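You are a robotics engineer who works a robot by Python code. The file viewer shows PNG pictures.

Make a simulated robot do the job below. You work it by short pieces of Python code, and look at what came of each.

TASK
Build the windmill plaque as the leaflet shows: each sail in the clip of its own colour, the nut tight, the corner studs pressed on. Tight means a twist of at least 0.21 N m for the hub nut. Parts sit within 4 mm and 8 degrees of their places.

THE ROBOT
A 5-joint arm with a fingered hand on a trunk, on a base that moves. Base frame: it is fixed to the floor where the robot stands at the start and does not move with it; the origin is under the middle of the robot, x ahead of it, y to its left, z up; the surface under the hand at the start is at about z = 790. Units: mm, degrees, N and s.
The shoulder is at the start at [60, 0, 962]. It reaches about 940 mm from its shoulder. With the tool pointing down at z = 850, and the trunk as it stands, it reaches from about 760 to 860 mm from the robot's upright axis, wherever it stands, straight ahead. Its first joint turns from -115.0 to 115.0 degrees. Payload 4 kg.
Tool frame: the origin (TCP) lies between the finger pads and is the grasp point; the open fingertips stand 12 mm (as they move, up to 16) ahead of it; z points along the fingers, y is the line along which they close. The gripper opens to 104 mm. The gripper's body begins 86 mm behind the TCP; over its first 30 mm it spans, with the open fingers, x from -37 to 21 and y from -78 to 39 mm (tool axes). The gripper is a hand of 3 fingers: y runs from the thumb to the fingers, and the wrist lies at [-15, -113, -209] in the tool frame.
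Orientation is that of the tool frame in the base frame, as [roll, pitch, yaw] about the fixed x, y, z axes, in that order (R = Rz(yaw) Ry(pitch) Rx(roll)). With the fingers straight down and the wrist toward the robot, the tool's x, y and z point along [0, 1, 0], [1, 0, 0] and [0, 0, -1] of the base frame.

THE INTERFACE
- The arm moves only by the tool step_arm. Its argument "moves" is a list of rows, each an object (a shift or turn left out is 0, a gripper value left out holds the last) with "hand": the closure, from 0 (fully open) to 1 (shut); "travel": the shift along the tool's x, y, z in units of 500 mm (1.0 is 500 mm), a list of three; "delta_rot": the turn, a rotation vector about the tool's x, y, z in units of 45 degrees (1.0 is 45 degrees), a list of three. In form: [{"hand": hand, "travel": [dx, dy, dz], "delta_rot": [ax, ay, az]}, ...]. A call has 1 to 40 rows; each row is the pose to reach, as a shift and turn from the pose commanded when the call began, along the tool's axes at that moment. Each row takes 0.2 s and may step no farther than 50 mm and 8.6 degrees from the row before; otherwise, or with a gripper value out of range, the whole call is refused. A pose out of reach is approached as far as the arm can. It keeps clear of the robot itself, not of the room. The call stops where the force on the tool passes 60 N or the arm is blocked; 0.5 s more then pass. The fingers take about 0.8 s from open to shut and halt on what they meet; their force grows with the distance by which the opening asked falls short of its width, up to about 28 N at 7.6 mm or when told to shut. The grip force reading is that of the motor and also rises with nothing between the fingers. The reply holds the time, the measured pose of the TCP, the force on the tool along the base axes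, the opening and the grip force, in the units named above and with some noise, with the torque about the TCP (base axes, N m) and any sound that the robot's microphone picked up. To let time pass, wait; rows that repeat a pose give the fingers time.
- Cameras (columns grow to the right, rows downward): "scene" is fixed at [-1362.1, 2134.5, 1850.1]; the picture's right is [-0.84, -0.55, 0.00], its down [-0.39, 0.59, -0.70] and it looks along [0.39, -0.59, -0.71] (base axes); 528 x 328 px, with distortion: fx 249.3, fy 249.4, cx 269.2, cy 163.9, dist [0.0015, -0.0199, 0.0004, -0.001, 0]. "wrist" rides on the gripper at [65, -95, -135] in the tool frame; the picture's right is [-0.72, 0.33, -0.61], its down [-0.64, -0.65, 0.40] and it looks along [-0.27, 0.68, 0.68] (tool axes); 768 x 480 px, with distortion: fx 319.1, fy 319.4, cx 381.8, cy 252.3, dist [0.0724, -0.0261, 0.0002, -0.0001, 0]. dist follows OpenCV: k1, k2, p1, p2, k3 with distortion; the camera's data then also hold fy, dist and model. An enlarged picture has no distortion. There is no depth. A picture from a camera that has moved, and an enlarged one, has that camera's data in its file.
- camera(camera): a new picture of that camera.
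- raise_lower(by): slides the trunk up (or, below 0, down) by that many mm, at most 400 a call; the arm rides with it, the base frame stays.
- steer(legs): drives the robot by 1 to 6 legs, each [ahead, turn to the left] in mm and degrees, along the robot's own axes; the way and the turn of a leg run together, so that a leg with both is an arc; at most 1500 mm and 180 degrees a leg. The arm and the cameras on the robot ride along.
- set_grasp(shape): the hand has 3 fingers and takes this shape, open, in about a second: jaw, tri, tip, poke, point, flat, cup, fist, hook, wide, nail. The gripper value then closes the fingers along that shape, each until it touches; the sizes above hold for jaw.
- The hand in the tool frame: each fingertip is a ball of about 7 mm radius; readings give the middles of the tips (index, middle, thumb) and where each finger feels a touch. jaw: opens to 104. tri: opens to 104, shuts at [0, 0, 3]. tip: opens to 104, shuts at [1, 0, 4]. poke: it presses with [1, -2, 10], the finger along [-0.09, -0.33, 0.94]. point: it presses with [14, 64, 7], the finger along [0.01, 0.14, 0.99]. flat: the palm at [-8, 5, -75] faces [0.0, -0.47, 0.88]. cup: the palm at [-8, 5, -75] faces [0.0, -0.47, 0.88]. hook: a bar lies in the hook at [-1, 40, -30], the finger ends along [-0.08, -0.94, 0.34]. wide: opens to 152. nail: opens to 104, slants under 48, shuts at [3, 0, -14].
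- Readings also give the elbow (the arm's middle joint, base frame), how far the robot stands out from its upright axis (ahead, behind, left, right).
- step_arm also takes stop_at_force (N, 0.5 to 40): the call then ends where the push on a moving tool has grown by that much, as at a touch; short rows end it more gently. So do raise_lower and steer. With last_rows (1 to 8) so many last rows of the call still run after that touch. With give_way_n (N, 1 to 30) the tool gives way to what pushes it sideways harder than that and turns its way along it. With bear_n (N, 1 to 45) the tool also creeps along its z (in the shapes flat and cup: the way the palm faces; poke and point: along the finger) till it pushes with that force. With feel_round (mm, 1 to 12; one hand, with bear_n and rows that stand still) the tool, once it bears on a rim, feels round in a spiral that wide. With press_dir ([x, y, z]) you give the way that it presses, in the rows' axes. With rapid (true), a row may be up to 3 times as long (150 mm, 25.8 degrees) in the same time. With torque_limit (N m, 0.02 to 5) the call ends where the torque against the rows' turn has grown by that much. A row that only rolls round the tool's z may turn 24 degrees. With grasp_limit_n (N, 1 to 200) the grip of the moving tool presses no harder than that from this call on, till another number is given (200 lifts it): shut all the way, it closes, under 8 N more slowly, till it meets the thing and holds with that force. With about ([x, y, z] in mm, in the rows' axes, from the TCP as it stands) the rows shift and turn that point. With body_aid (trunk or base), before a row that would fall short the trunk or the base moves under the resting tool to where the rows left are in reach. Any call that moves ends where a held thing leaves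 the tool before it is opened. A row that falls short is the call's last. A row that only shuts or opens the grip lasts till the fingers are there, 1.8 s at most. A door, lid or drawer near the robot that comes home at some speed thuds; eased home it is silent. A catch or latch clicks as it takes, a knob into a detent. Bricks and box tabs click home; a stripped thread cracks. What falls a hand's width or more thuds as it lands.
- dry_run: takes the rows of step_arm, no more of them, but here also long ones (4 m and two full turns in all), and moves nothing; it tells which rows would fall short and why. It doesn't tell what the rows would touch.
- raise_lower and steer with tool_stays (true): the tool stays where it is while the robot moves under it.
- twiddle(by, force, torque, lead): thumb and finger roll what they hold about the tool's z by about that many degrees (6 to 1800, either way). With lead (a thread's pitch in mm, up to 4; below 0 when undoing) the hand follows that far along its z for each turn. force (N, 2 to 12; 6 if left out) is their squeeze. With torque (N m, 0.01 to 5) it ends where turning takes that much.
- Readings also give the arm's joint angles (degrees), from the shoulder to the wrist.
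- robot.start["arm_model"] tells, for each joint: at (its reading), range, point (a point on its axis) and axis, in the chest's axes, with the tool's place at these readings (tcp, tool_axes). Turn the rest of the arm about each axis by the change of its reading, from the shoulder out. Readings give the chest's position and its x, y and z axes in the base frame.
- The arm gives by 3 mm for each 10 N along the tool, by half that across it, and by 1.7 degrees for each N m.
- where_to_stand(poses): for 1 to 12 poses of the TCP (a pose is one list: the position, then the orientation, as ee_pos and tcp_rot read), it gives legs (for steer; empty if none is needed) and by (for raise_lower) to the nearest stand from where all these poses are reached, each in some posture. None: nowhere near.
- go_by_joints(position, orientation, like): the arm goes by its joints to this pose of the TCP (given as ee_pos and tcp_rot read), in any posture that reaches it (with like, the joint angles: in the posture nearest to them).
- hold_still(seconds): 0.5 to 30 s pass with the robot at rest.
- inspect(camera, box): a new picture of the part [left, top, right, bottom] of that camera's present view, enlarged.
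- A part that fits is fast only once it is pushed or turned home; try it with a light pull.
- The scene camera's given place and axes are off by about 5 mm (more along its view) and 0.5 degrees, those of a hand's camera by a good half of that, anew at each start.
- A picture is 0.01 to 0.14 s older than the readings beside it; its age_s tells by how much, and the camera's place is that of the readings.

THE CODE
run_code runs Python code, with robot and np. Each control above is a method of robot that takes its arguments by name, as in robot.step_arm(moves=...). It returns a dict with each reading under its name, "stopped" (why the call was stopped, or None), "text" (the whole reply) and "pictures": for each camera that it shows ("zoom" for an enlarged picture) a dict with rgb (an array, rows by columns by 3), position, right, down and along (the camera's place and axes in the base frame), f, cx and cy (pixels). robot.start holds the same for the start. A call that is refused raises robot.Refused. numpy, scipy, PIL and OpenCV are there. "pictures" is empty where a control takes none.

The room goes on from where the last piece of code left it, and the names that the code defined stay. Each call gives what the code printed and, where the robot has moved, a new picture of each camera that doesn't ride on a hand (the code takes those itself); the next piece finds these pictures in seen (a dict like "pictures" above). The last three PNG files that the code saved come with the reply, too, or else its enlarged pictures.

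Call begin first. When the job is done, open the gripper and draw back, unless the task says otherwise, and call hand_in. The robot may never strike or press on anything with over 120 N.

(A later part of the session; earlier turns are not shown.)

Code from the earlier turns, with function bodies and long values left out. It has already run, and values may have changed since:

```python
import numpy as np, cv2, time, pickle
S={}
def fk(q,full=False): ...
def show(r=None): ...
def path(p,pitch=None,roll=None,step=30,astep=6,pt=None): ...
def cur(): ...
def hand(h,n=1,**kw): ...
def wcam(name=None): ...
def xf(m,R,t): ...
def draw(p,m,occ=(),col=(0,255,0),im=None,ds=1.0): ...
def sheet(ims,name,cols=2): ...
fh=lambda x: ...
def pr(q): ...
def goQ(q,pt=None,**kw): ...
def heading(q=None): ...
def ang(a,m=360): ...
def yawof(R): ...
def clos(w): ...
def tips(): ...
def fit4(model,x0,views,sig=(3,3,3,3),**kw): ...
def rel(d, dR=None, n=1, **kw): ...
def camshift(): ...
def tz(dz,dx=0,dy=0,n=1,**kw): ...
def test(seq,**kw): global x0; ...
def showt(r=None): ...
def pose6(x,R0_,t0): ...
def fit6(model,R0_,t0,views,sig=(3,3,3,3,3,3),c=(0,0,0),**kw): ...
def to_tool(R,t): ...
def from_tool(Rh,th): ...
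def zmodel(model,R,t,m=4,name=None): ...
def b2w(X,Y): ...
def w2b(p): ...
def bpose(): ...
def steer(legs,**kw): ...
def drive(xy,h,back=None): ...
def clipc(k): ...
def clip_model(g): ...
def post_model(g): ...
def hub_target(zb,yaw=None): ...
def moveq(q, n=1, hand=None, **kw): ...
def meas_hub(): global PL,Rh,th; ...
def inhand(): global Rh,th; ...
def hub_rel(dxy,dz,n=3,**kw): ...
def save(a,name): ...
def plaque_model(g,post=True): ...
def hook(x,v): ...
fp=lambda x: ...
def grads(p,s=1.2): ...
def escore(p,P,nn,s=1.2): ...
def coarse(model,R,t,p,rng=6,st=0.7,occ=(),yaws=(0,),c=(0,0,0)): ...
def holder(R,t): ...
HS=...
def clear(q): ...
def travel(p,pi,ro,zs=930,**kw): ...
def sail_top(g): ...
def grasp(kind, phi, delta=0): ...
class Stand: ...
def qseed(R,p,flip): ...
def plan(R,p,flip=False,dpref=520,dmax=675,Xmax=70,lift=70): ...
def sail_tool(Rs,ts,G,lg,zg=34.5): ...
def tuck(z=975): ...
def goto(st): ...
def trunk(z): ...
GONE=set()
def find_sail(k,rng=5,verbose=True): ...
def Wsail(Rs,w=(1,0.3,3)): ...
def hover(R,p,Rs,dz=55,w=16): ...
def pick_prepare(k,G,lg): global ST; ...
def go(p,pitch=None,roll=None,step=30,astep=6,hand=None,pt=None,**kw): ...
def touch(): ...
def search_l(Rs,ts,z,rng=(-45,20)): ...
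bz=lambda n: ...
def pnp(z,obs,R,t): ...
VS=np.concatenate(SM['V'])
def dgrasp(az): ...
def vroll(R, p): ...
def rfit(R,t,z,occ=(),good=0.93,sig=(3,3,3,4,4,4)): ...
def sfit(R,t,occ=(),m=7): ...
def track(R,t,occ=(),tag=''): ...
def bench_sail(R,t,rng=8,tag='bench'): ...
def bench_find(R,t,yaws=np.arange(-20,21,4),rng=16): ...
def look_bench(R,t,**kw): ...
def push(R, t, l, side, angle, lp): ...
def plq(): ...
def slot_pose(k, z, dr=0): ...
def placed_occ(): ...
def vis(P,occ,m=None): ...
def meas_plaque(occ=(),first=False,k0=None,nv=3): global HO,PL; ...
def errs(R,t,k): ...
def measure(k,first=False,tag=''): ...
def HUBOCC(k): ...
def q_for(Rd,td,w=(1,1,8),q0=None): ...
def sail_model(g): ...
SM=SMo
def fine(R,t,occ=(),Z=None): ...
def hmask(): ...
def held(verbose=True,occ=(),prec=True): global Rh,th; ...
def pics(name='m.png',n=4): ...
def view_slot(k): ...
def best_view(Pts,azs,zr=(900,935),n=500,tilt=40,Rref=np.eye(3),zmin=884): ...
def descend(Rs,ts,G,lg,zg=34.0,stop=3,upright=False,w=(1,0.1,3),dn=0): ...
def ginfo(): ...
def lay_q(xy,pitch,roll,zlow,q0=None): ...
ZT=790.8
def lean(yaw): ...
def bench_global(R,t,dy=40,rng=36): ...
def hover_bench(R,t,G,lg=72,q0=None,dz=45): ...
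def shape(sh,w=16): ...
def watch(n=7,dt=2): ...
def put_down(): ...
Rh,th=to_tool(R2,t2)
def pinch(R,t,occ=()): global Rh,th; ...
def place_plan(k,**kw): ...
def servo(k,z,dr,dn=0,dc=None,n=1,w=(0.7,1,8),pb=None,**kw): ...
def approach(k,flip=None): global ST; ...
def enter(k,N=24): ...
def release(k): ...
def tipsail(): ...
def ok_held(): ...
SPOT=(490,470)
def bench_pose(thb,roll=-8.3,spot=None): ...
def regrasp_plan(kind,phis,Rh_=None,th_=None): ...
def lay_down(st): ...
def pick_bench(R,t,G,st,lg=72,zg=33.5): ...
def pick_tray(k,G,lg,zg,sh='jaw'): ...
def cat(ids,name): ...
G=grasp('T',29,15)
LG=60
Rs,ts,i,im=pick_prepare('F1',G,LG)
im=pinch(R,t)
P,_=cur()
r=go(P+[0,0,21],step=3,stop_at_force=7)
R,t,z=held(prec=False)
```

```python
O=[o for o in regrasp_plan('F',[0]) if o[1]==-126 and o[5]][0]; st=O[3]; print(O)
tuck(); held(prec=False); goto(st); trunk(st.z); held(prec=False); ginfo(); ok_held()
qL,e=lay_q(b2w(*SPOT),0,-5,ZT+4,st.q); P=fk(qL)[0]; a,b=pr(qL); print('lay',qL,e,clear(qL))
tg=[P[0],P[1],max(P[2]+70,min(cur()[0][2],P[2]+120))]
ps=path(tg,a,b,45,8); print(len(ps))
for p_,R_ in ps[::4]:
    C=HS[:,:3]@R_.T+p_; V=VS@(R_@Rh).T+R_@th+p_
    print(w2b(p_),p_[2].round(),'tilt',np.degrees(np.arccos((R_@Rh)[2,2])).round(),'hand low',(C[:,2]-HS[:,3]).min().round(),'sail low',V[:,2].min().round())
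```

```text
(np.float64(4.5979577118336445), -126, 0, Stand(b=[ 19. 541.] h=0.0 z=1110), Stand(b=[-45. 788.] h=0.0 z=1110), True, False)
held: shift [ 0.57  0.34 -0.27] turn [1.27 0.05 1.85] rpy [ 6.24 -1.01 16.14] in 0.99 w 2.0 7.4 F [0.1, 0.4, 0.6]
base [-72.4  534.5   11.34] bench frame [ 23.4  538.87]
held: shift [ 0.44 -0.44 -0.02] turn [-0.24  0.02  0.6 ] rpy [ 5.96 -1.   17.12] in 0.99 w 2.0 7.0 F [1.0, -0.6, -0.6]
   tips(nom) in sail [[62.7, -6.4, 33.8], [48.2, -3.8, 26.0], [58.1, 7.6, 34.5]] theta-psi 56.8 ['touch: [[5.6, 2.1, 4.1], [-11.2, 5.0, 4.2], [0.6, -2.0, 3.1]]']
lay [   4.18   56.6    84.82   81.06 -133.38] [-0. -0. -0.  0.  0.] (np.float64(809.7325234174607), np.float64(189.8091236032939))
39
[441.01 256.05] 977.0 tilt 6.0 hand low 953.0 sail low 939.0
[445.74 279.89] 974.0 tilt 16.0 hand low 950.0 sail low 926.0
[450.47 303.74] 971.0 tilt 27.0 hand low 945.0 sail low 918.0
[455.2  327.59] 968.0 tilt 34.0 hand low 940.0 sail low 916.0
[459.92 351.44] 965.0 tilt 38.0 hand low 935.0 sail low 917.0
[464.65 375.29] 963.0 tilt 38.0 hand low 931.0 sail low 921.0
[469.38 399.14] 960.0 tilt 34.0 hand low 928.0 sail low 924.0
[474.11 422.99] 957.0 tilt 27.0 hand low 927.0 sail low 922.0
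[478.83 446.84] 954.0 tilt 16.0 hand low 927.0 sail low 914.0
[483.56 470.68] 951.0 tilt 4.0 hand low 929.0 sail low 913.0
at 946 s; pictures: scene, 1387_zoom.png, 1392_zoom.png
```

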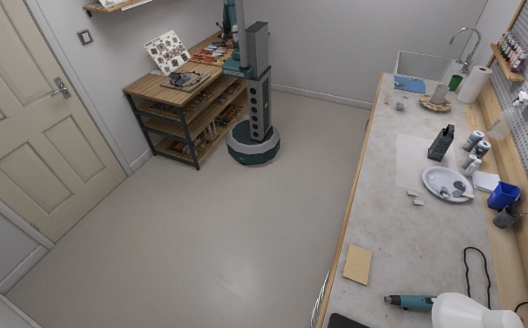

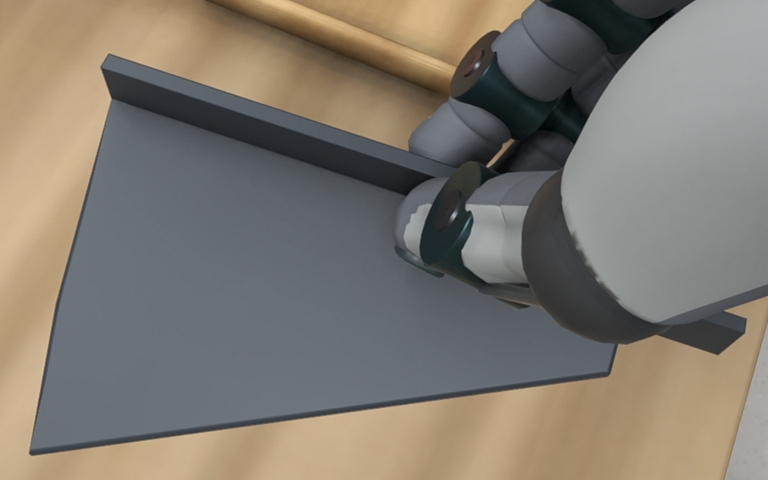

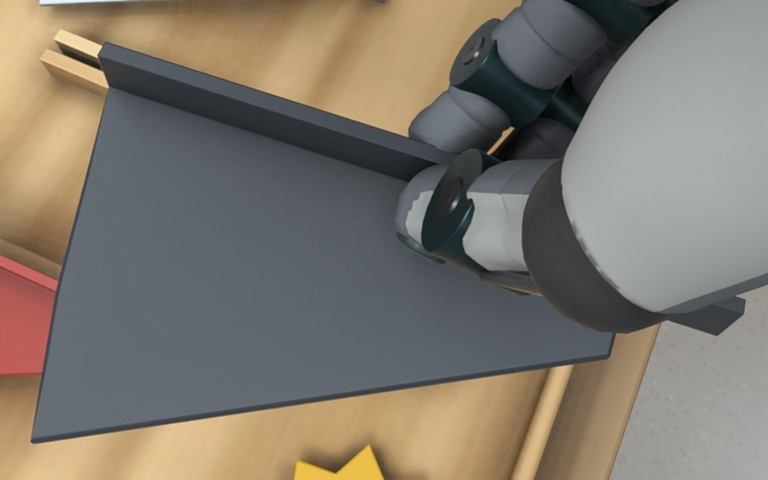

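```python
go(tg,a,b,step=45,astep=8); go(P+[0,0,22],a,b); held(prec=False); ok_held(); ginfo()
qL,e=lay_q(b2w(*SPOT),0,-6,ZT+3.5); goQ(qL,step=8)
R,t,im=put_down(); show()
sheet([wcam(),im],'p.png')
```

```text
held: shift [ 0.03  0.23 -0.16] turn [ 0.87 -0.06  0.45] rpy [  -4.23   -0.07 -112.49] in 0.98 w 2.1 7.2 F [-0.1, 0.4, -0.2]
   tips(nom) in sail [[62.6, -6.4, 34.0], [48.2, -3.8, 26.3], [58.2, 7.7, 34.6]] theta-psi 57.9 ['touch: [[5.2, 1.3, 4.3], [-12.0, 4.5, 4.5], [0.5, -0.8, 2.9]]']
bench [407.71 616.84 790.67] [510.5  534.89] [  -8.13   -0.74 -109.66] 1.0
t 962.9 pos [391.0, 562.1, 872.1] rot [-177.0, -29.5, -118.8] F [-0.1, 0.4, 0.0] T [0.03, 0.02, 0.01] w 16.3 gf 0.0 q [4.2, 52.0, 85.7, 86.0, -134.8] base [-74.3, 534.8, 11.5] chestz 1110.6 STOP: None
    mean force: [-0.21, 0.4, 0.23]
at 963 s; pictures: scene, v0069_p.png
```

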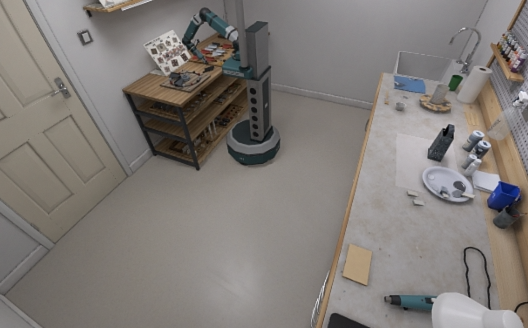

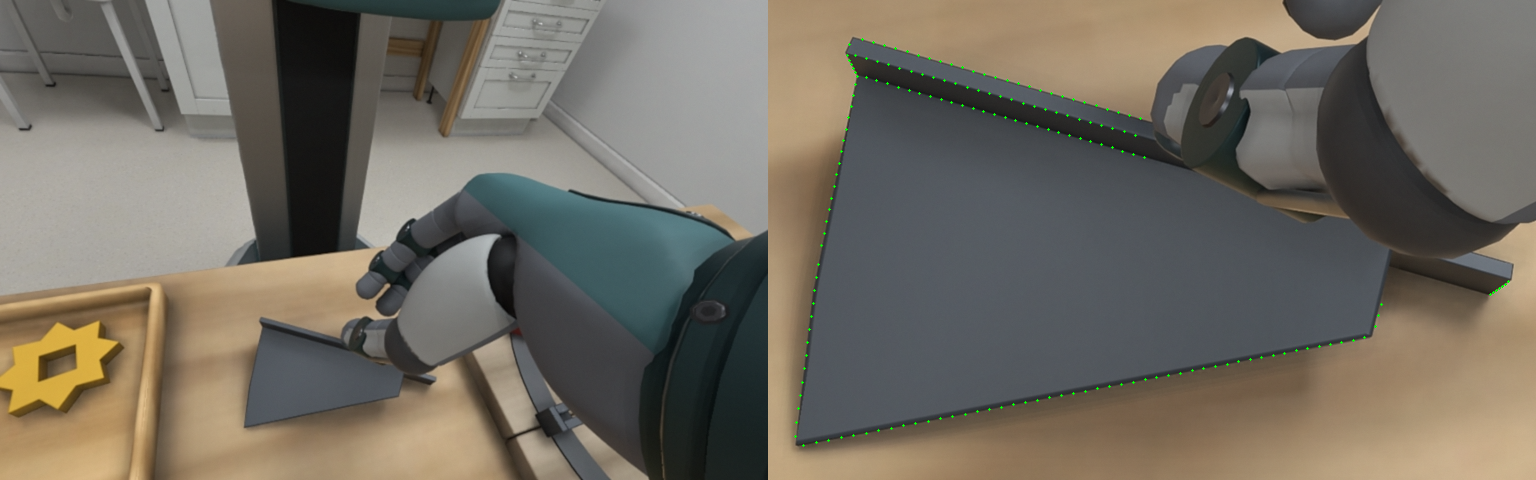

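```python
G=grasp('F',0); Rg,p=sail_tool(R,t,G,72); st=plan(Rg,p,False,lift=60,Xmax=20,dpref=480); print(st,st.psi,st.q)
tuck(); shape('tri'); goto(st); trunk(st.z)
print('hover err',hover_bench(R,t,G,72,st.q)); R,t,im=bench_sail(R,t,6); show()
sheet([wcam(),im],'p.png')
```

```text
Stand(b=[-69. 749.] h=0.0 z=1110) -31.18902623430384 [ 31.18  43.07 104.65   3.39  -1.53]
base [-197.8   728.6    10.14] bench frame [-65.65 752.11]
hover err [-0.   -0.22 -0.  ]
bench [408.2  617.43 790.62] [511.08 535.39] [  -8.43    0.1  -110.  ] 0.99
t 984.6 pos [386.1, 547.6, 874.8] rot [-171.9, 1.1, 70.4] F [-0.3, 0.7, -0.3] T [0.03, 0.0, 0.0] w 14.5 gf 0.1 q [31.4, 36.9, 106.2, 7.9, -2.1] base [-200.1, 728.3, 10.1] chestz 1110.3 STOP: None
    mean force: [-0.15, -0.06, -0.04]
at 985 s; pictures: scene, v0070_p.png
```

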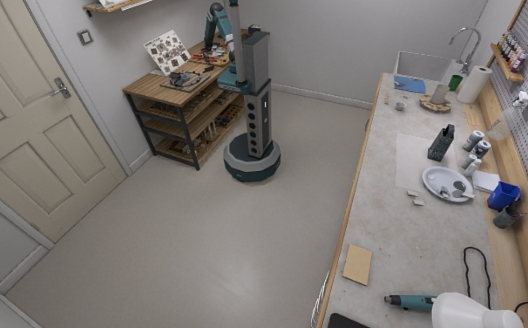

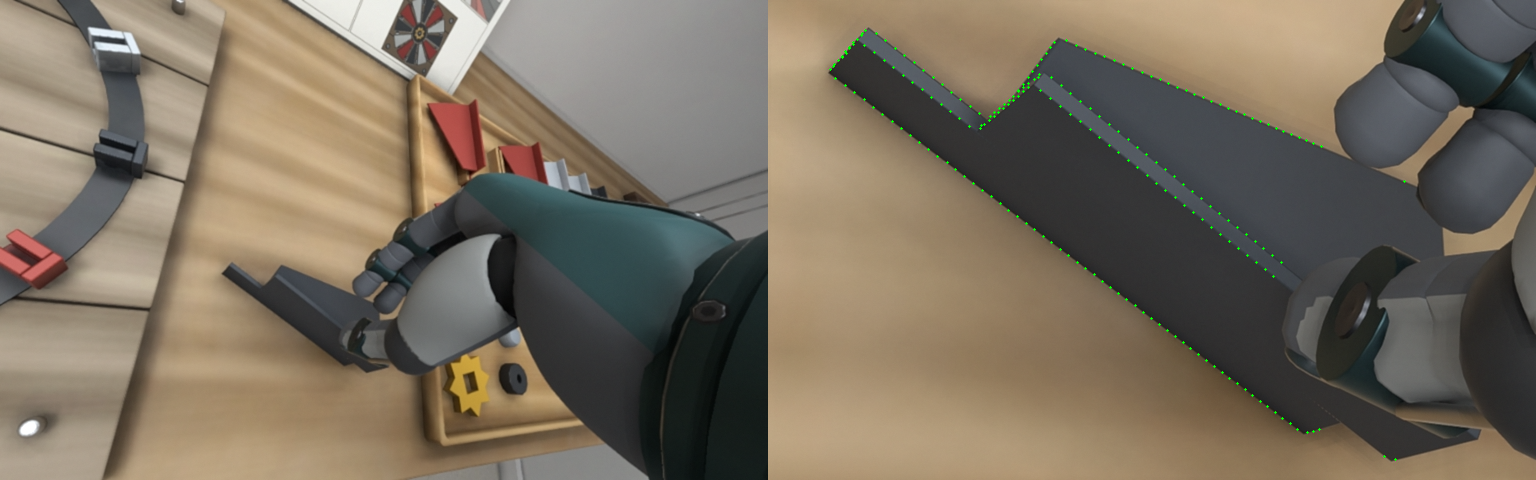

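```python
descend(R,t,G,72,33.5); R,t,im=track(R,t,tag='down'); im=pinch(R,t)
rel([0,0,6],n=2); held(prec=False); ginfo(); R,t,z=watch(3,2); ginfo()
sheet([wcam(),draw(z,xf(SM,R,t),ds=2)],'p.png')
```

```text
down: tips [[64.7, 14.6, 33.2], [81.8, 15.0, 33.5], [73.0, -15.5, 33.8]] [-0.  -0.9 -0. ] False [0.5, -0.9, -0.8] []
down moved [ 0.35  0.31 -0.21] rpy [  -8.54    0.36 -109.84] in 0.99 tips [[64.3, 14.2, 33.4], [81.4, 14.6, 33.8], [72.5, -15.8, 34.0]] w 14.5 0.1
pinched moved [ 0.11 -0.96  0.71] rpy [  -9.27   -0.5  -112.93] in 0.99 tips [[64.2, 6.2, 34.2], [80.9, 6.3, 33.8], [72.4, -6.8, 34.3]] w 2.0 9.9
['touch: [[7.8, 1.2, 3.5], [-7.9, 0.5, 6.1], [-0.5, -3.6, 2.1]]']
held: shift [-0.6  -0.36  0.01] turn [-2.71  1.08 -0.16] rpy [ -12.09    0.49 -113.3 ] in 1.0 w 1.3 9.5 F [0.2, 0.3, -0.6]
   tips(nom) in sail [[63.7, 8.1, 34.1], [81.0, 8.9, 34.9], [72.9, -5.1, 35.2]] theta-psi -90.6 ['touch: [[7.8, 1.5, 3.2], [-7.7, 0.7, 4.5], [0.3, -1.5, 2.8]]']
   [-0.02 -0.01 -0.01] 1.0 1.3 10.3 [[7.6, 5.8, 4.5], [-9.4, 5.5, 4.3], [1.8, -8.4, 1.7]]
   [-1.34 -0.11 -0.05] 1.0 2.2 10.1 [[7.8, 6.0, 3.9], [-9.4, 5.5, 4.3], [-0.3, -8.4, 2.1]]
   [-1.34 -0.09 -0.04] 0.97 2.2 9.3 [[7.8, 6.0, 3.9], [-9.4, 5.5, 4.3], [-0.3, -8.4, 2.1]]
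   tips(nom) in sail [[63.7, 8.2, 34.1], [80.9, 9.0, 34.9], [72.8, -5.0, 34.9]] theta-psi -90.8 ['touch: [[8.2, 0.9, 2.2], [-7.5, 0.1, 4.1], [0.2, -1.9, 2.9]]']
at 996 s; pictures: scene, v0071_p.png
```

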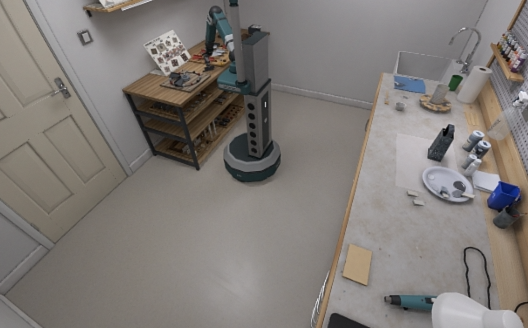

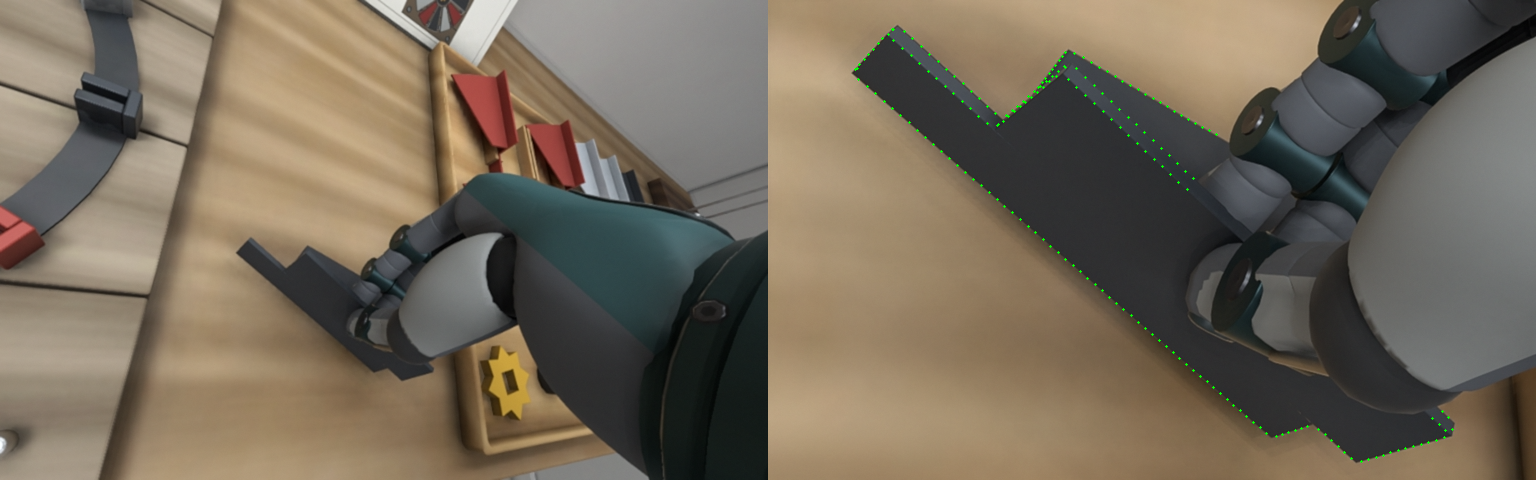

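```python
go(cur()[0]+[0,0,60]); held(); ok_held()
approach(9,0); pics()
```

```text
held: shift [ 0.46  0.08 -0.12] turn [ 0.44 -0.22 -0.42] rpy [ -12.9     0.17 -113.65] in 0.99 w 1.0 9.5 F [0.1, 1.1, -0.6]
Stand(b=[-151.  614.] h=0.0 z=1110) 0.9 [-0.92 46.07 95.49 -2.92 -4.35]
base [-256.5   577.6     9.45] bench frame [-150.16  613.89]
held: shift [-0.11  0.12  0.32] turn [-0.75  0.4   0.88] rpy [ -13.82    0.71 -113.52] in 0.94 w 1.3 10.3 F [-0.6, 0.9, 0.5]
held: shift [ 0.04 -0.06  0.12] turn [-0.15  0.07 -0.08] rpy [ -0.08  -0.09 -78.98] in 0.97 w 1.2 9.7 F [-0.1, -0.1, -0.2]
 h0 0.28 h1 0.43 c0 0.93 c1 1.06 gin 0.26 gout 1.25 zt 75.58 zc 75.77 roll -0.08 pitch -0.10 | HO [-0.25 -0.1   0.01] in 0.97/0.87 F [-0.1, -0.1, -0.2]
ik err [0.01 1.36 0.02]
   tips(nom) in sail [[63.3, 7.9, 33.9], [80.5, 8.7, 34.7], [72.4, -5.3, 34.6]] theta-psi -90.1 ['touch: [[8.0, 1.1, 2.7], [-8.2, 1.0, 4.2], [-0.1, -1.9, 3.0]]']
 h0 -0.08 h1 0.06 c0 0.60 c1 0.72 gin 2.83 gout -1.30 zt 42.02 zc 42.38 roll -0.02 pitch -0.18 | HO [-0.15 -0.08  0.01] in 0.99/0.85 F [0.3, -0.2, 0.1]
 h0 1.22 h1 1.25 c0 1.19 c1 1.22 gin 2.44 gout -0.93 zt 27.53 zc 27.31 roll 0.49 pitch 0.11 | HO [-0.21 -0.09  0.02] in 0.98/0.88 F [0.4, 0.4, 0.3]
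at 1013 s; pictures: scene, v0072_m.png
```

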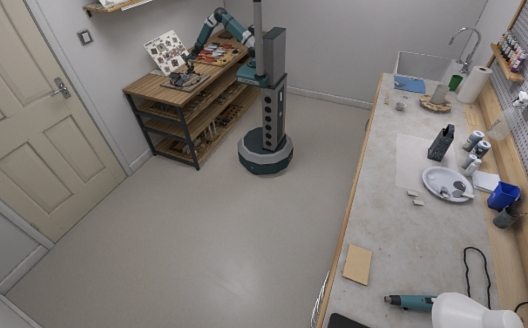

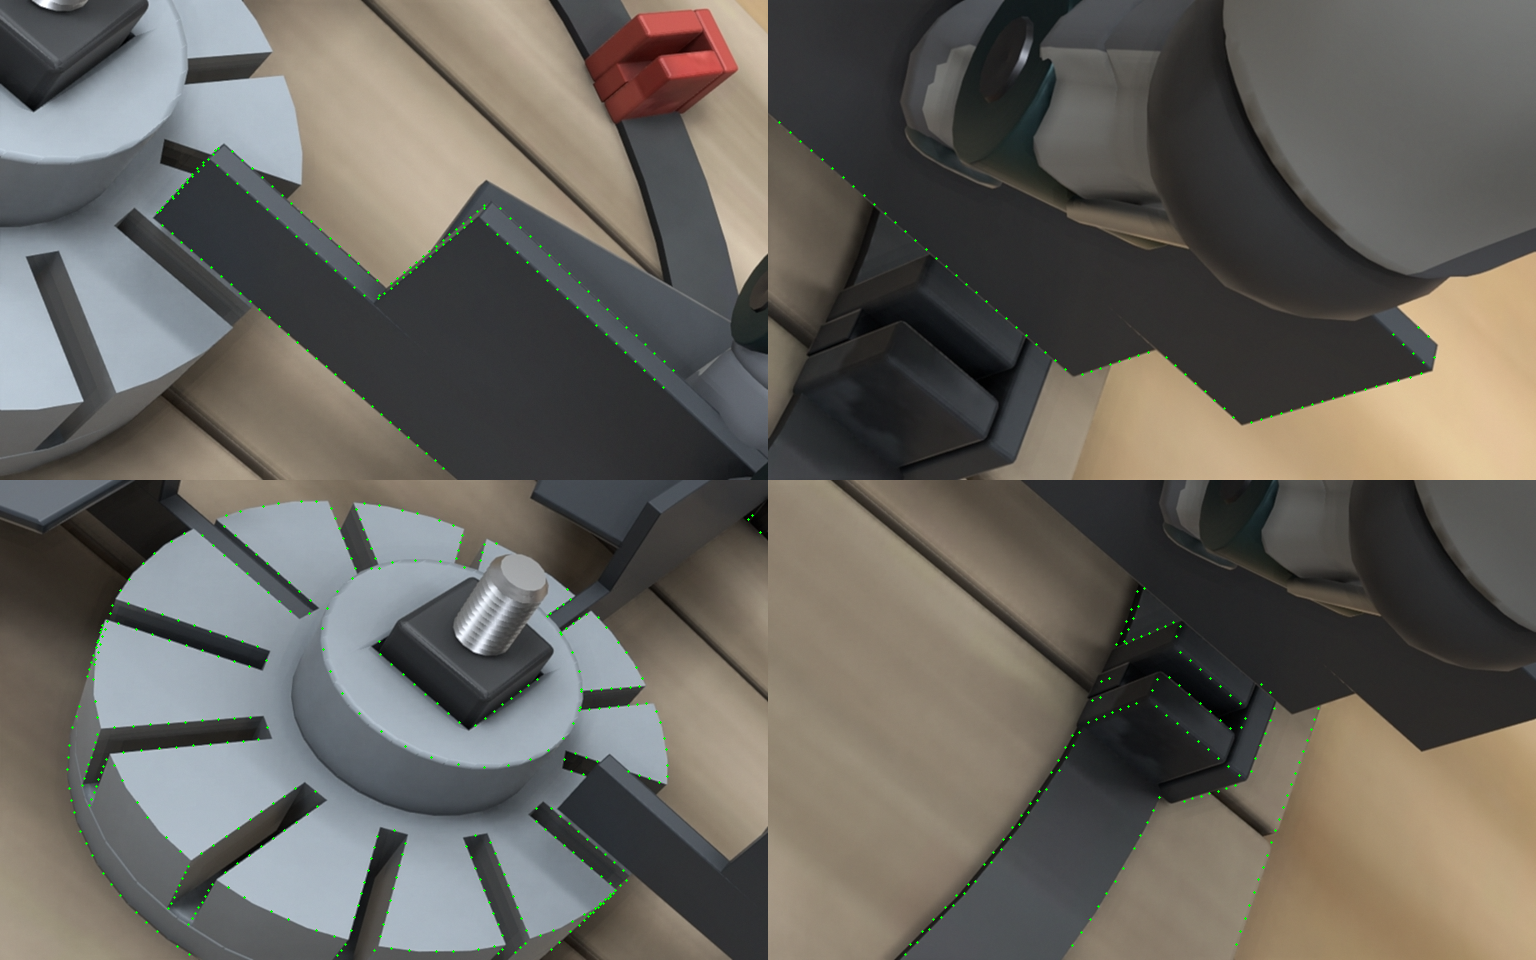

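```python
ok=enter(9); print(ok); pics()
```

```text
air h0 -0.52 h1 -0.53 c0 -0.67 c1 -0.67 gin 2.59 gout -1.10 zt 26.68 zc 26.22 roll -0.31 pitch 0.24 | HO [-0.11 -0.11  0.01] in 0.95/0.90 F [0.3, 0.2, -0.6]
hub h0 0.19 h1 0.17 c0 -0.15 c1 -0.17 gin 3.16 gout -1.65 zt 20.83 zc 20.46 roll -0.23 pitch 0.19 | HO [-0.23 -0.08  0.02] in 0.95/0.88 F [-0.5, -0.1, -1.1]
over h0 -0.05 h1 0.03 c0 0.59 c1 0.68 gin 0.87 gout 0.54 zt 20.60 zc 20.32 roll 0.11 pitch 0.15 | HO [-0.01 -0.2   0.07] in 0.93/0.87 F [-0.7, 0.0, -0.6]
clip h0 -0.25 h1 -0.16 c0 0.23 c1 0.31 gin -0.20 gout 1.76 zt 14.91 zc 14.74 roll 0.19 pitch 0.09 | HO [-0.05 -0.05  0.02] in 0.94/0.88 F [-0.2, -0.6, -0.2]
seat h0 0.39 h1 0.38 c0 0.23 c1 0.21 gin 0.65 gout 0.98 zt 7.28 zc 7.50 roll 0.53 pitch -0.12 | HO [-0.01  0.03 -0.04] in 0.96/0.89 F [0.6, 0.7, 1.7]
True
at 1018 s; pictures: scene, v0073_m.png
```

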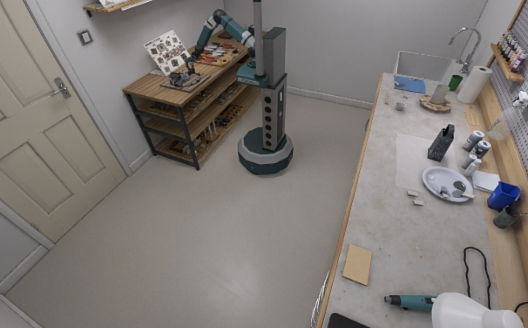

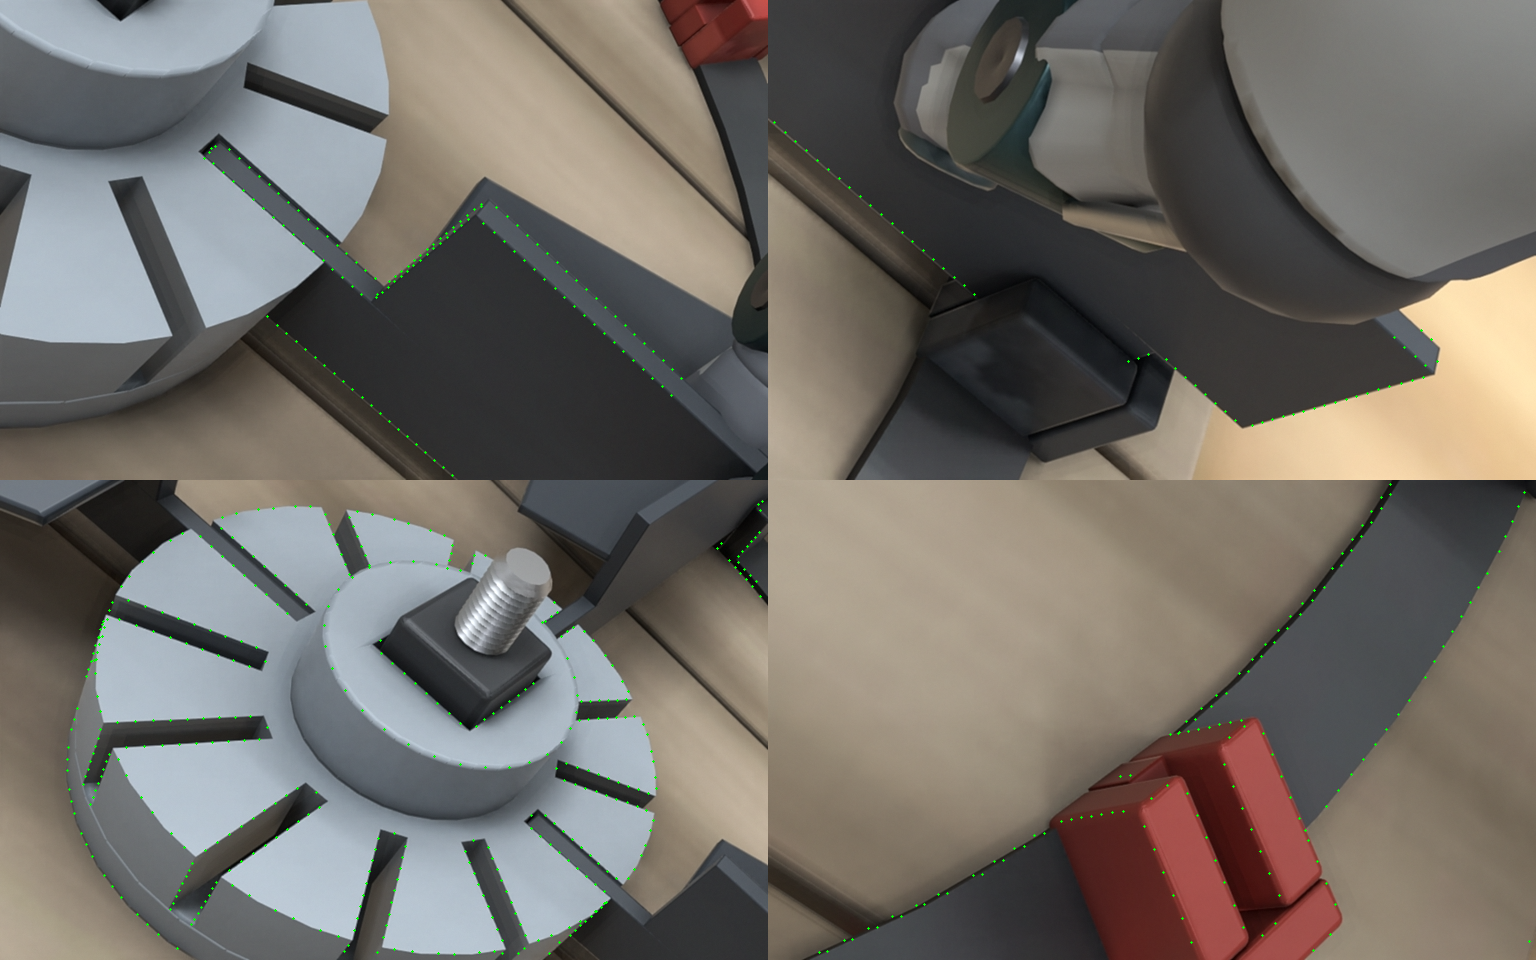

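```python
release(9)
tuck(); shape('jaw')
G=grasp('T',29,15); LG=60
Rs,ts,i,im=pick_prepare('F5',G,LG)
show(); print(clear(S['q']))
sheet([wcam(),im],'p.png')
```

```text
placed 9 h0 -0.50 h1 -0.37 c0 0.04 c1 0.15 gin 0.52 gout 0.98 zt 7.23 zc 7.24 roll -3.05 pitch -0.01 HO [-0.23 -0.11 -0.46  0.02] 0.95 0.99 0.87
Stand(b=[ 64. 463.] h=0.0 z=1110) -44.819436752907336 [44.82 76.71 38.78 30.65 57.2 ]
base [-74.5  458.8   10.46] bench frame [  7.92 464.74]
  in [ 64.9  465.16]
err [-0.01  0.14 -0.  ]
F5 [663.86  42.28 796.11] [-1.98 -0.08 11.23] 0.9 0.049 214
t 1040.5 pos [720.3, 51.5, 888.0] rot [-163.1, -27.8, 3.3] F [-0.2, -0.2, -0.3] T [-0.01, 0.01, 0.0] w 14.2 gf 0.0 q [45.3, 71.4, 40.1, 34.7, 56.9] base [-17.8, 470.1, 10.5] chestz 1111.0 STOP: None
    mean force: [0.17, -0.02, -0.11]
(np.float64(865.5600294807065), 999)
at 1040 s; pictures: scene, v0074_r.png, v0075_p.png
```

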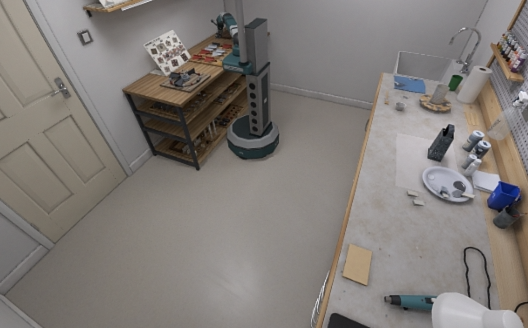

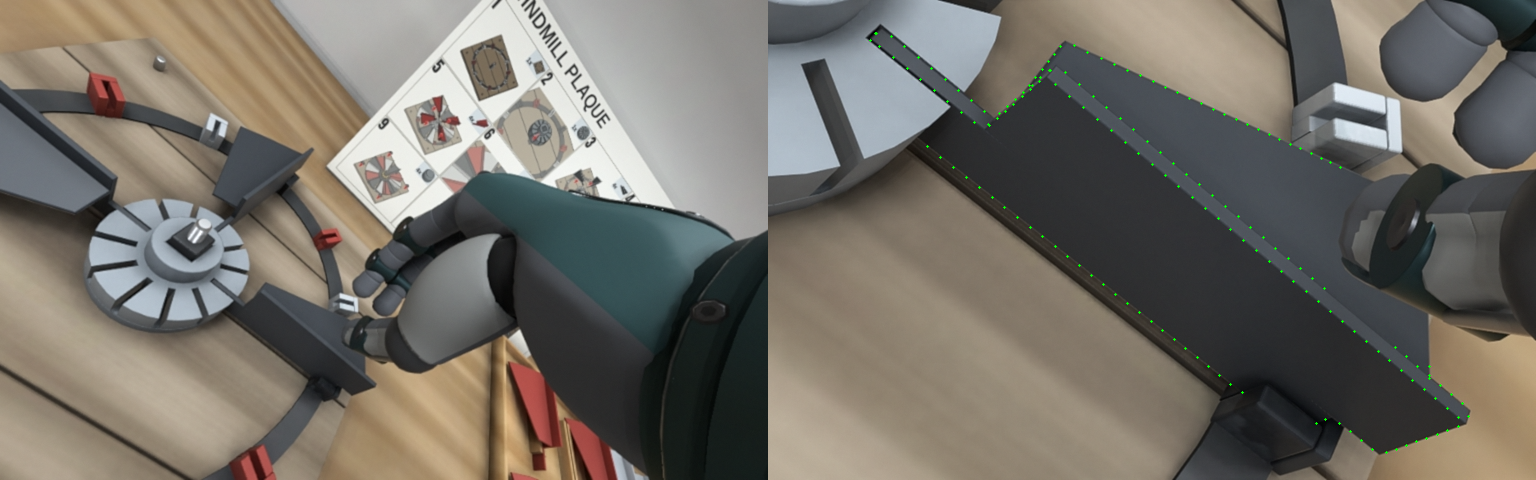

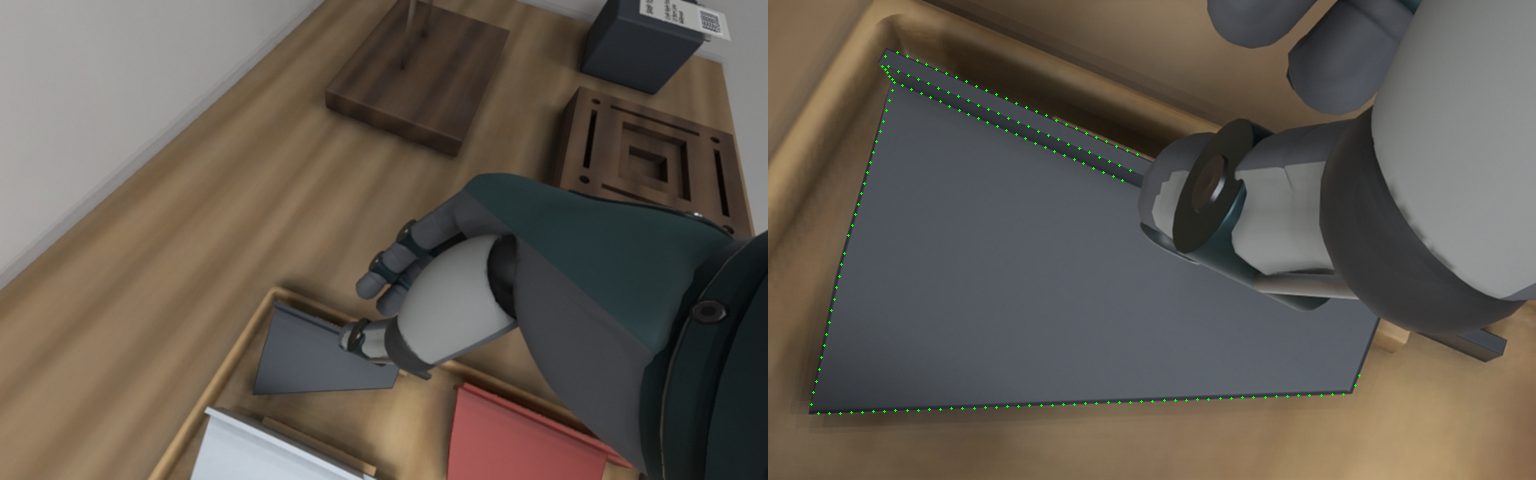

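```python
r=descend(Rs,ts,G,LG,32.3,upright=True,w=(1,0.3,3)); R,t,im=track(Rs,ts,tag='down'); show()
if not r['stopped'] and not touch():
    im=pinch(R,t); ginfo(); ok_held()
    P,_=cur(); r=go(P+[0,0,21],step=3,stop_at_force=7); print(r['stopped']); R,t,z=held(prec=False); ginfo(); GONE.add('F5'); showt()
    sheet([im,draw(z,xf(SM,R,t),ds=2)],'p.png')
else: sheet([wcam(),im],'p.png')
```

```text
down: tips [[64.1, -14.5, 31.1], [48.4, -12.5, 23.6], [57.5, 14.9, 38.4]] [ 0.   -0.03  0.  ] False [0.0, -0.9, 1.0] ['touch: [-, [-14.5, 17.9, 10.4], -]']
down moved [ 0.99  0.17 -1.37] rpy [-2.34  0.73 11.2 ] in 0.95 tips [[62.9, -14.8, 32.3], [47.4, -12.7, 24.6], [56.3, 14.6, 39.7]] w 14.2 0.0
t 1042.9 pos [720.1, 53.4, 832.3] rot [-162.9, -28.0, 2.9] F [0.0, -0.9, 1.0] T [-0.05, 0.0, 0.02] w 14.2 gf 0.0 q [45.2, 77.2, 38.2, 30.7, 57.3] base [-17.8, 470.1, 10.5] chestz 1111.0 STOP: None
    touch: [-, [-14.5, 17.9, 10.4], -] | joints allow a turn about the tool's z of: [0.0, 0.0]
at 1043 s; pictures: scene, v0076_p.png
```

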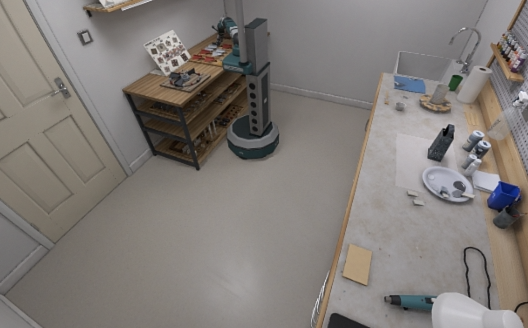

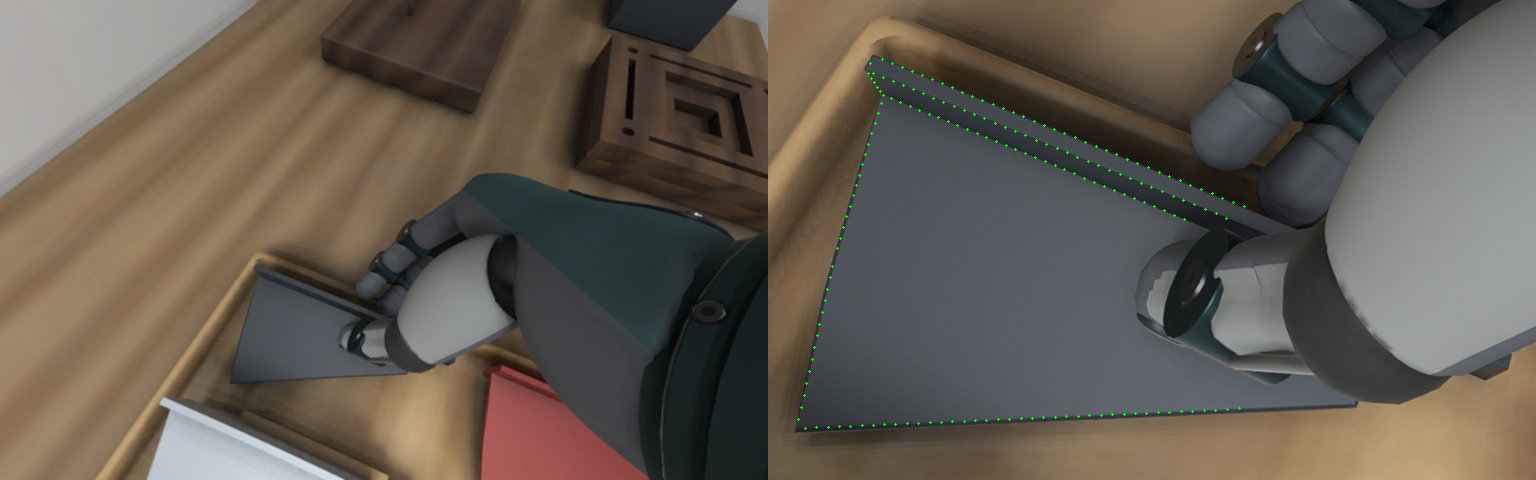

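```python
hand(clos(9),2); print(touch(),((tips()-t)@R).round(1).tolist())
r=go(cur()[0]+[0,0,-1.3],step=1.5,stop_at_force=2); print(r['stopped'],touch(),((tips()-t)@R).round(1).tolist())
im=pinch(R,t); ginfo(); showt()
sheet([wcam(),im],'p.png')
```

```text
['touch: [[5.5, 1.4, 4.0], [-12.5, 4.6, 4.3], [0.9, -1.4, 1.2]]'] [[61.6, -8.9, 34.7], [47.5, -8.3, 25.4], [56.4, 6.9, 37.6]]
stopped in row 2: the held thing left the tool; the commanded pose is now the measured one ['touch: [-, [-15.5, 16.1, 9.2], -]'] [[62.5, -11.2, 32.1], [47.8, -9.6, 23.2], [57.3, 12.1, 36.6]]
pinched moved [0.   0.13 0.64] rpy [ 0.36  1.63 11.02] in 0.95 tips [[62.1, -5.2, 32.6], [48.8, -5.9, 24.1], [57.2, 7.6, 34.0]] w 1.7 9.9
['touch: [[4.7, 1.0, 5.8], [-12.2, 2.6, 5.2], [1.2, -2.8, 1.1]]']
   tips(nom) in sail [[62.2, -8.1, 32.9], [47.8, -6.1, 24.8], [56.3, 5.3, 34.8]] theta-psi 44.5 ['touch: [[4.7, 1.0, 5.8], [-12.2, 2.6, 5.2], [1.2, -2.8, 1.1]]']
t 1047.4 pos [720.8, 53.4, 831.7] rot [-162.9, -28.0, 2.9] F [0.3, -1.8, -0.9] T [-0.05, -0.01, 0.0] w 1.7 gf 9.9 q [45.2, 77.5, 37.9, 30.7, 57.3] base [-17.8, 470.1, 10.5] chestz 1111.0 STOP: None
    mean force: [0.46, -1.42, 0.14] | touch: [[4.7, 1.0, 5.8], [-12.2, 2.6, 5.2], [1.2, -2.8, 1.1]] | joints allow a turn about the tool's z of: [0.0, 0.0]
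    tips [[5.2, 4.8, 4.2], [-10.4, 7.5, 4.4], [0.1, -8.0, 3.4]]
at 1047 s; pictures: scene, v0077_p.png
```

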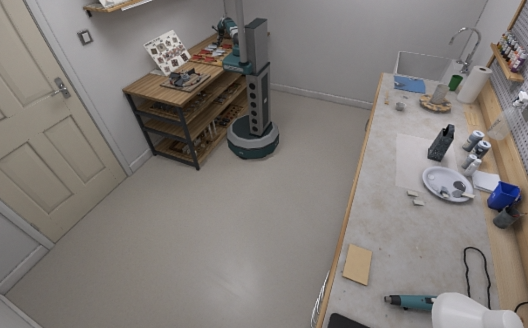

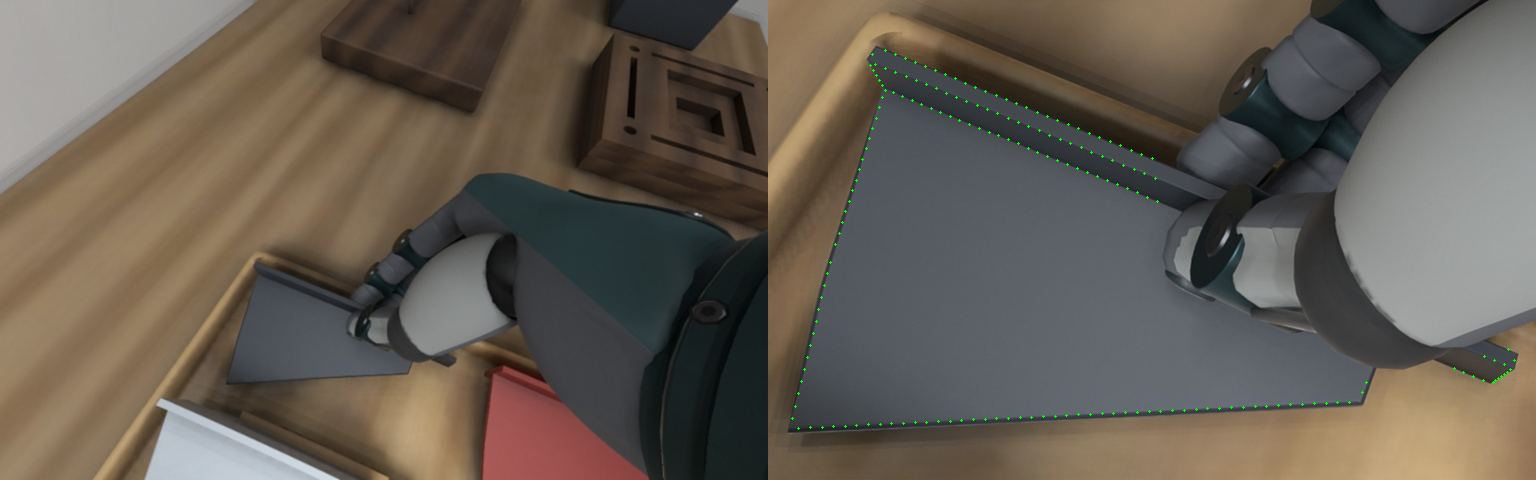

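```python
P,_=cur(); r=go(P+[0,0,21],step=3,stop_at_force=7); print(r['stopped']); R,t,z=held(prec=False); ginfo(); GONE.add('F5'); showt()
ok_held()
OP=regrasp_plan('F',[0])
for o in OP[:6]: print(round(o[0],1),o[1:3],o[3],round(o[3].psi),o[3].q.round(),o[4],round(o[4].psi),o[4].q.round(),o[5:])
sheet([draw(z,xf(SM,R,t),ds=2)],'p.png')
```

```text
None
held: shift [-0.37  0.62 -0.36] turn [ 2.03 -0.44  0.1 ] rpy [ 2.42  1.14 11.04] in 0.95 w 1.8 10.2 F [-0.6, 0.0, 0.3]
   tips(nom) in sail [[62.7, -8.2, 33.6], [48.2, -6.5, 25.6], [56.8, 5.2, 35.0]] theta-psi 47.0 ['touch: [[4.9, 0.2, 3.6], [-10.6, 2.3, 5.1], [-0.1, -4.2, 3.4]]']
t 1049.3 pos [721.9, 53.4, 851.8] rot [-162.8, -28.0, 2.8] F [-0.6, 0.0, 0.3] T [0.01, 0.02, -0.03] w 1.8 gf 10.2 q [45.2, 75.1, 39.2, 31.8, 57.4] base [-17.8, 470.1, 10.5] chestz 1111.0 STOP: None
    touch: [[4.9, 0.2, 3.6], [-10.6, 2.3, 5.1], [-0.1, -4.2, 3.4]] | joints allow a turn about the tool's z of: [0.0, 0.0]
    tips [[5.2, 4.8, 4.2], [-10.9, 6.8, 4.8], [0.1, -8.0, 3.4]]
3.0 (-120, 0) Stand(b=[ 16. 458.] h=0.0 z=1110) 9 [  -9.   56.   86.   78. -129.] Stand(b=[-76. 737.] h=0.0 z=1110) -30 [ 30.  43. 105.   3.  -0.] (True, False)
3.1 (-126, 0) Stand(b=[ 17. 501.] h=0.0 z=1110) 3 [  -3.   56.   86.   78. -129.] Stand(b=[-45. 788.] h=0.0 z=1110) -36 [ 36.  43. 105.   3.  -0.] (True, False)
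3.1 (-114, 0) Stand(b=[ 20. 415.] h=0.0 z=1110) 15 [ -15.   56.   86.   78. -129.] Stand(b=[-101.  682.] h=0.0 z=1110) -24 [ 24.  43. 105.   3.  -0.] (True, False)
3.5 (-108, 0) Stand(b=[ 18. 369.] h=0.0 z=1110) 21 [ -21.   57.   83.   80. -129.] Stand(b=[-120.  626.] h=0.0 z=1110) -18 [ 18.  43. 105.   3.  -0.] (True, False)
3.5 (-132, 0) Stand(b=[ 18. 545.] h=0.0 z=1110) -3 [   3.   57.   85.   79. -129.] Stand(b=[-10. 836.] h=0.0 z=1110) -42 [ 42.  43. 105.   3.  -0.] (True, False)
4.0 (-102, 0) Stand(b=[ 18. 320.] h=0.0 z=1110) 27 [ -27.   59.   79.   82. -129.] Stand(b=[-134.  567.] h=0.0 z=1110) -12 [ 12.  43. 105.   3.  -0.] (True, False)
at 1049 s; pictures: scene, v0078_p.png
```

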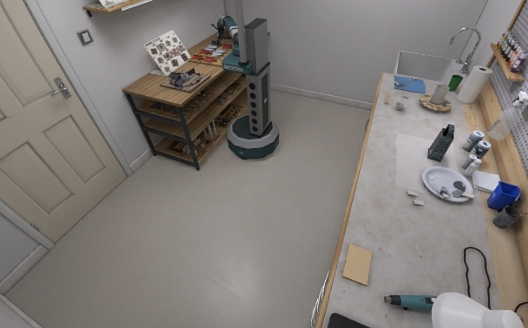

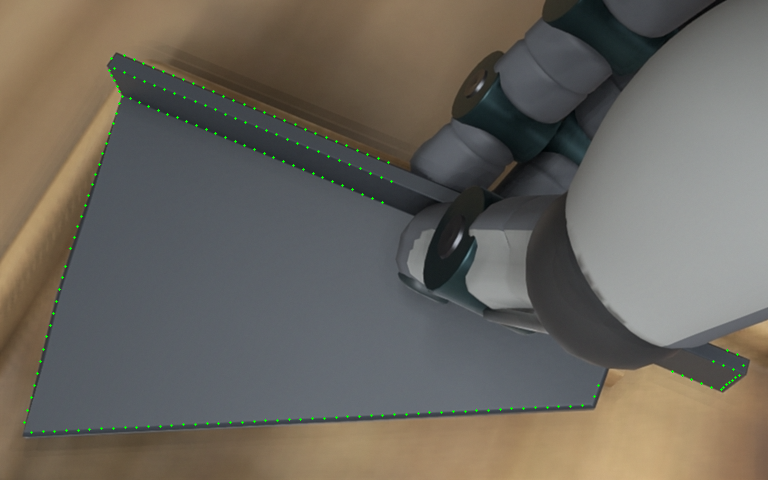

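```python
def repick(R,t,G,flip=False,lg=72,zg=33.5):
    Rg,p=sail_tool(R,t,G,lg); st=plan(Rg,p,flip,lift=60,Xmax=20,dpref=480); print(st,st.psi,st.q)
    return pick_bench(R,t,G,st,lg,zg)
R,t,im1=lay_down(OP[1][3])
im2=repick(R,t,grasp('F',0))
print([(s,round(s.psi),s.d,s.q.round()) if s else None for s in place_plan(6)])
sheet([im1,im2],'p.png')
```

```text
base [-69.6 498.1  10.5] bench frame [ 19.71 502.55]
held: shift [-0.01  0.14  1.38] turn [ 1.07 -0.66 -0.76] rpy [ 3.56  0.59 10.33] in 0.96 w 0.9 9.9 F [1.2, -0.6, -0.2]
   tips(nom) in sail [[63.0, -8.2, 32.4], [48.4, -6.8, 24.5], [56.9, 5.2, 33.6]] theta-psi 47.8 ['touch: [[6.0, 1.3, 4.4], [-11.5, 2.1, 3.2], [0.3, -3.7, 4.4]]']
lay [  -2.3    55.45   86.68   78.47 -131.21] (np.float64(807.9713896306279), np.float64(199.67180959089913))
held: shift [ 0.97  0.2  -0.77] turn [1.39 1.43 0.93] rpy [  -3.55    1.43 -114.47] in 0.99 w 1.8 10.2 F [0.5, -0.2, -0.5]
bench [411.47 616.07 790.47] [514.07 533.46] [  -8.31   -0.75 -111.64] 0.97
Stand(b=[-57. 766.] h=0.0 z=1110) -33.19584943433176 [ 33.19  43.07 104.65   3.57  -1.55]
base [-188.9   744.5    10.75] bench frame [-54.07 766.18]
hover err [-0.   -0.13 -0.  ]
bench [410.51 615.55 790.57] [513.02 533.13] [  -8.48    0.12 -112.03] 0.99
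down: tips [[63.4, 14.3, 33.2], [82.0, 14.1, 33.6], [72.2, -16.3, 33.8]] [-0.   -0.92 -0.  ] False [-0.2, -0.5, 0.1] []
down moved [ 0.21  1.06 -0.18] rpy [  -8.54    0.4  -111.9 ] in 0.99 tips [[63.2, 13.2, 33.4], [81.7, 13.0, 33.9], [71.8, -17.4, 34.0]] w 16.4 0.1
pinched moved [ 0.09 -1.67  0.72] rpy [  -8.52    0.   -110.08] in 0.99 tips [[64.2, 6.1, 33.9], [81.1, 7.4, 35.0], [73.2, -6.9, 34.6]] w 4.3 10.5
['touch: [[7.9, 2.0, 3.3], [-8.8, 2.6, 2.6], [0.6, -1.1, 1.6]]']
held: shift [ 0.3  -0.9   0.07] turn [-4.57 -0.6  -0.91] rpy [ -12.98   -0.77 -110.86] in 0.99 w 5.0 10.2 F [0.2, -0.5, -0.2]
   tips(nom) in sail [[63.8, 6.8, 34.4], [81.1, 6.5, 34.6], [72.1, -6.9, 34.9]] theta-psi -89.2 ['touch: [[7.9, 1.1, 2.7], [-9.6, 2.6, 3.4], [0.0, -0.4, 1.4]]']
held: shift [ 0.   -0.17  0.09] turn [-0.55  0.16  0.  ] rpy [ -13.64   -0.56 -110.88] in 0.99 w 5.0 10.2 F [-0.4, -0.1, -0.3]
[(Stand(b=[ 474. 1441.] h=-92.2 z=1110), -92, np.int64(520), array([-0., 46., 96., -4., -2.])), None]
at 1109 s; pictures: scene, v0079_p.png
```

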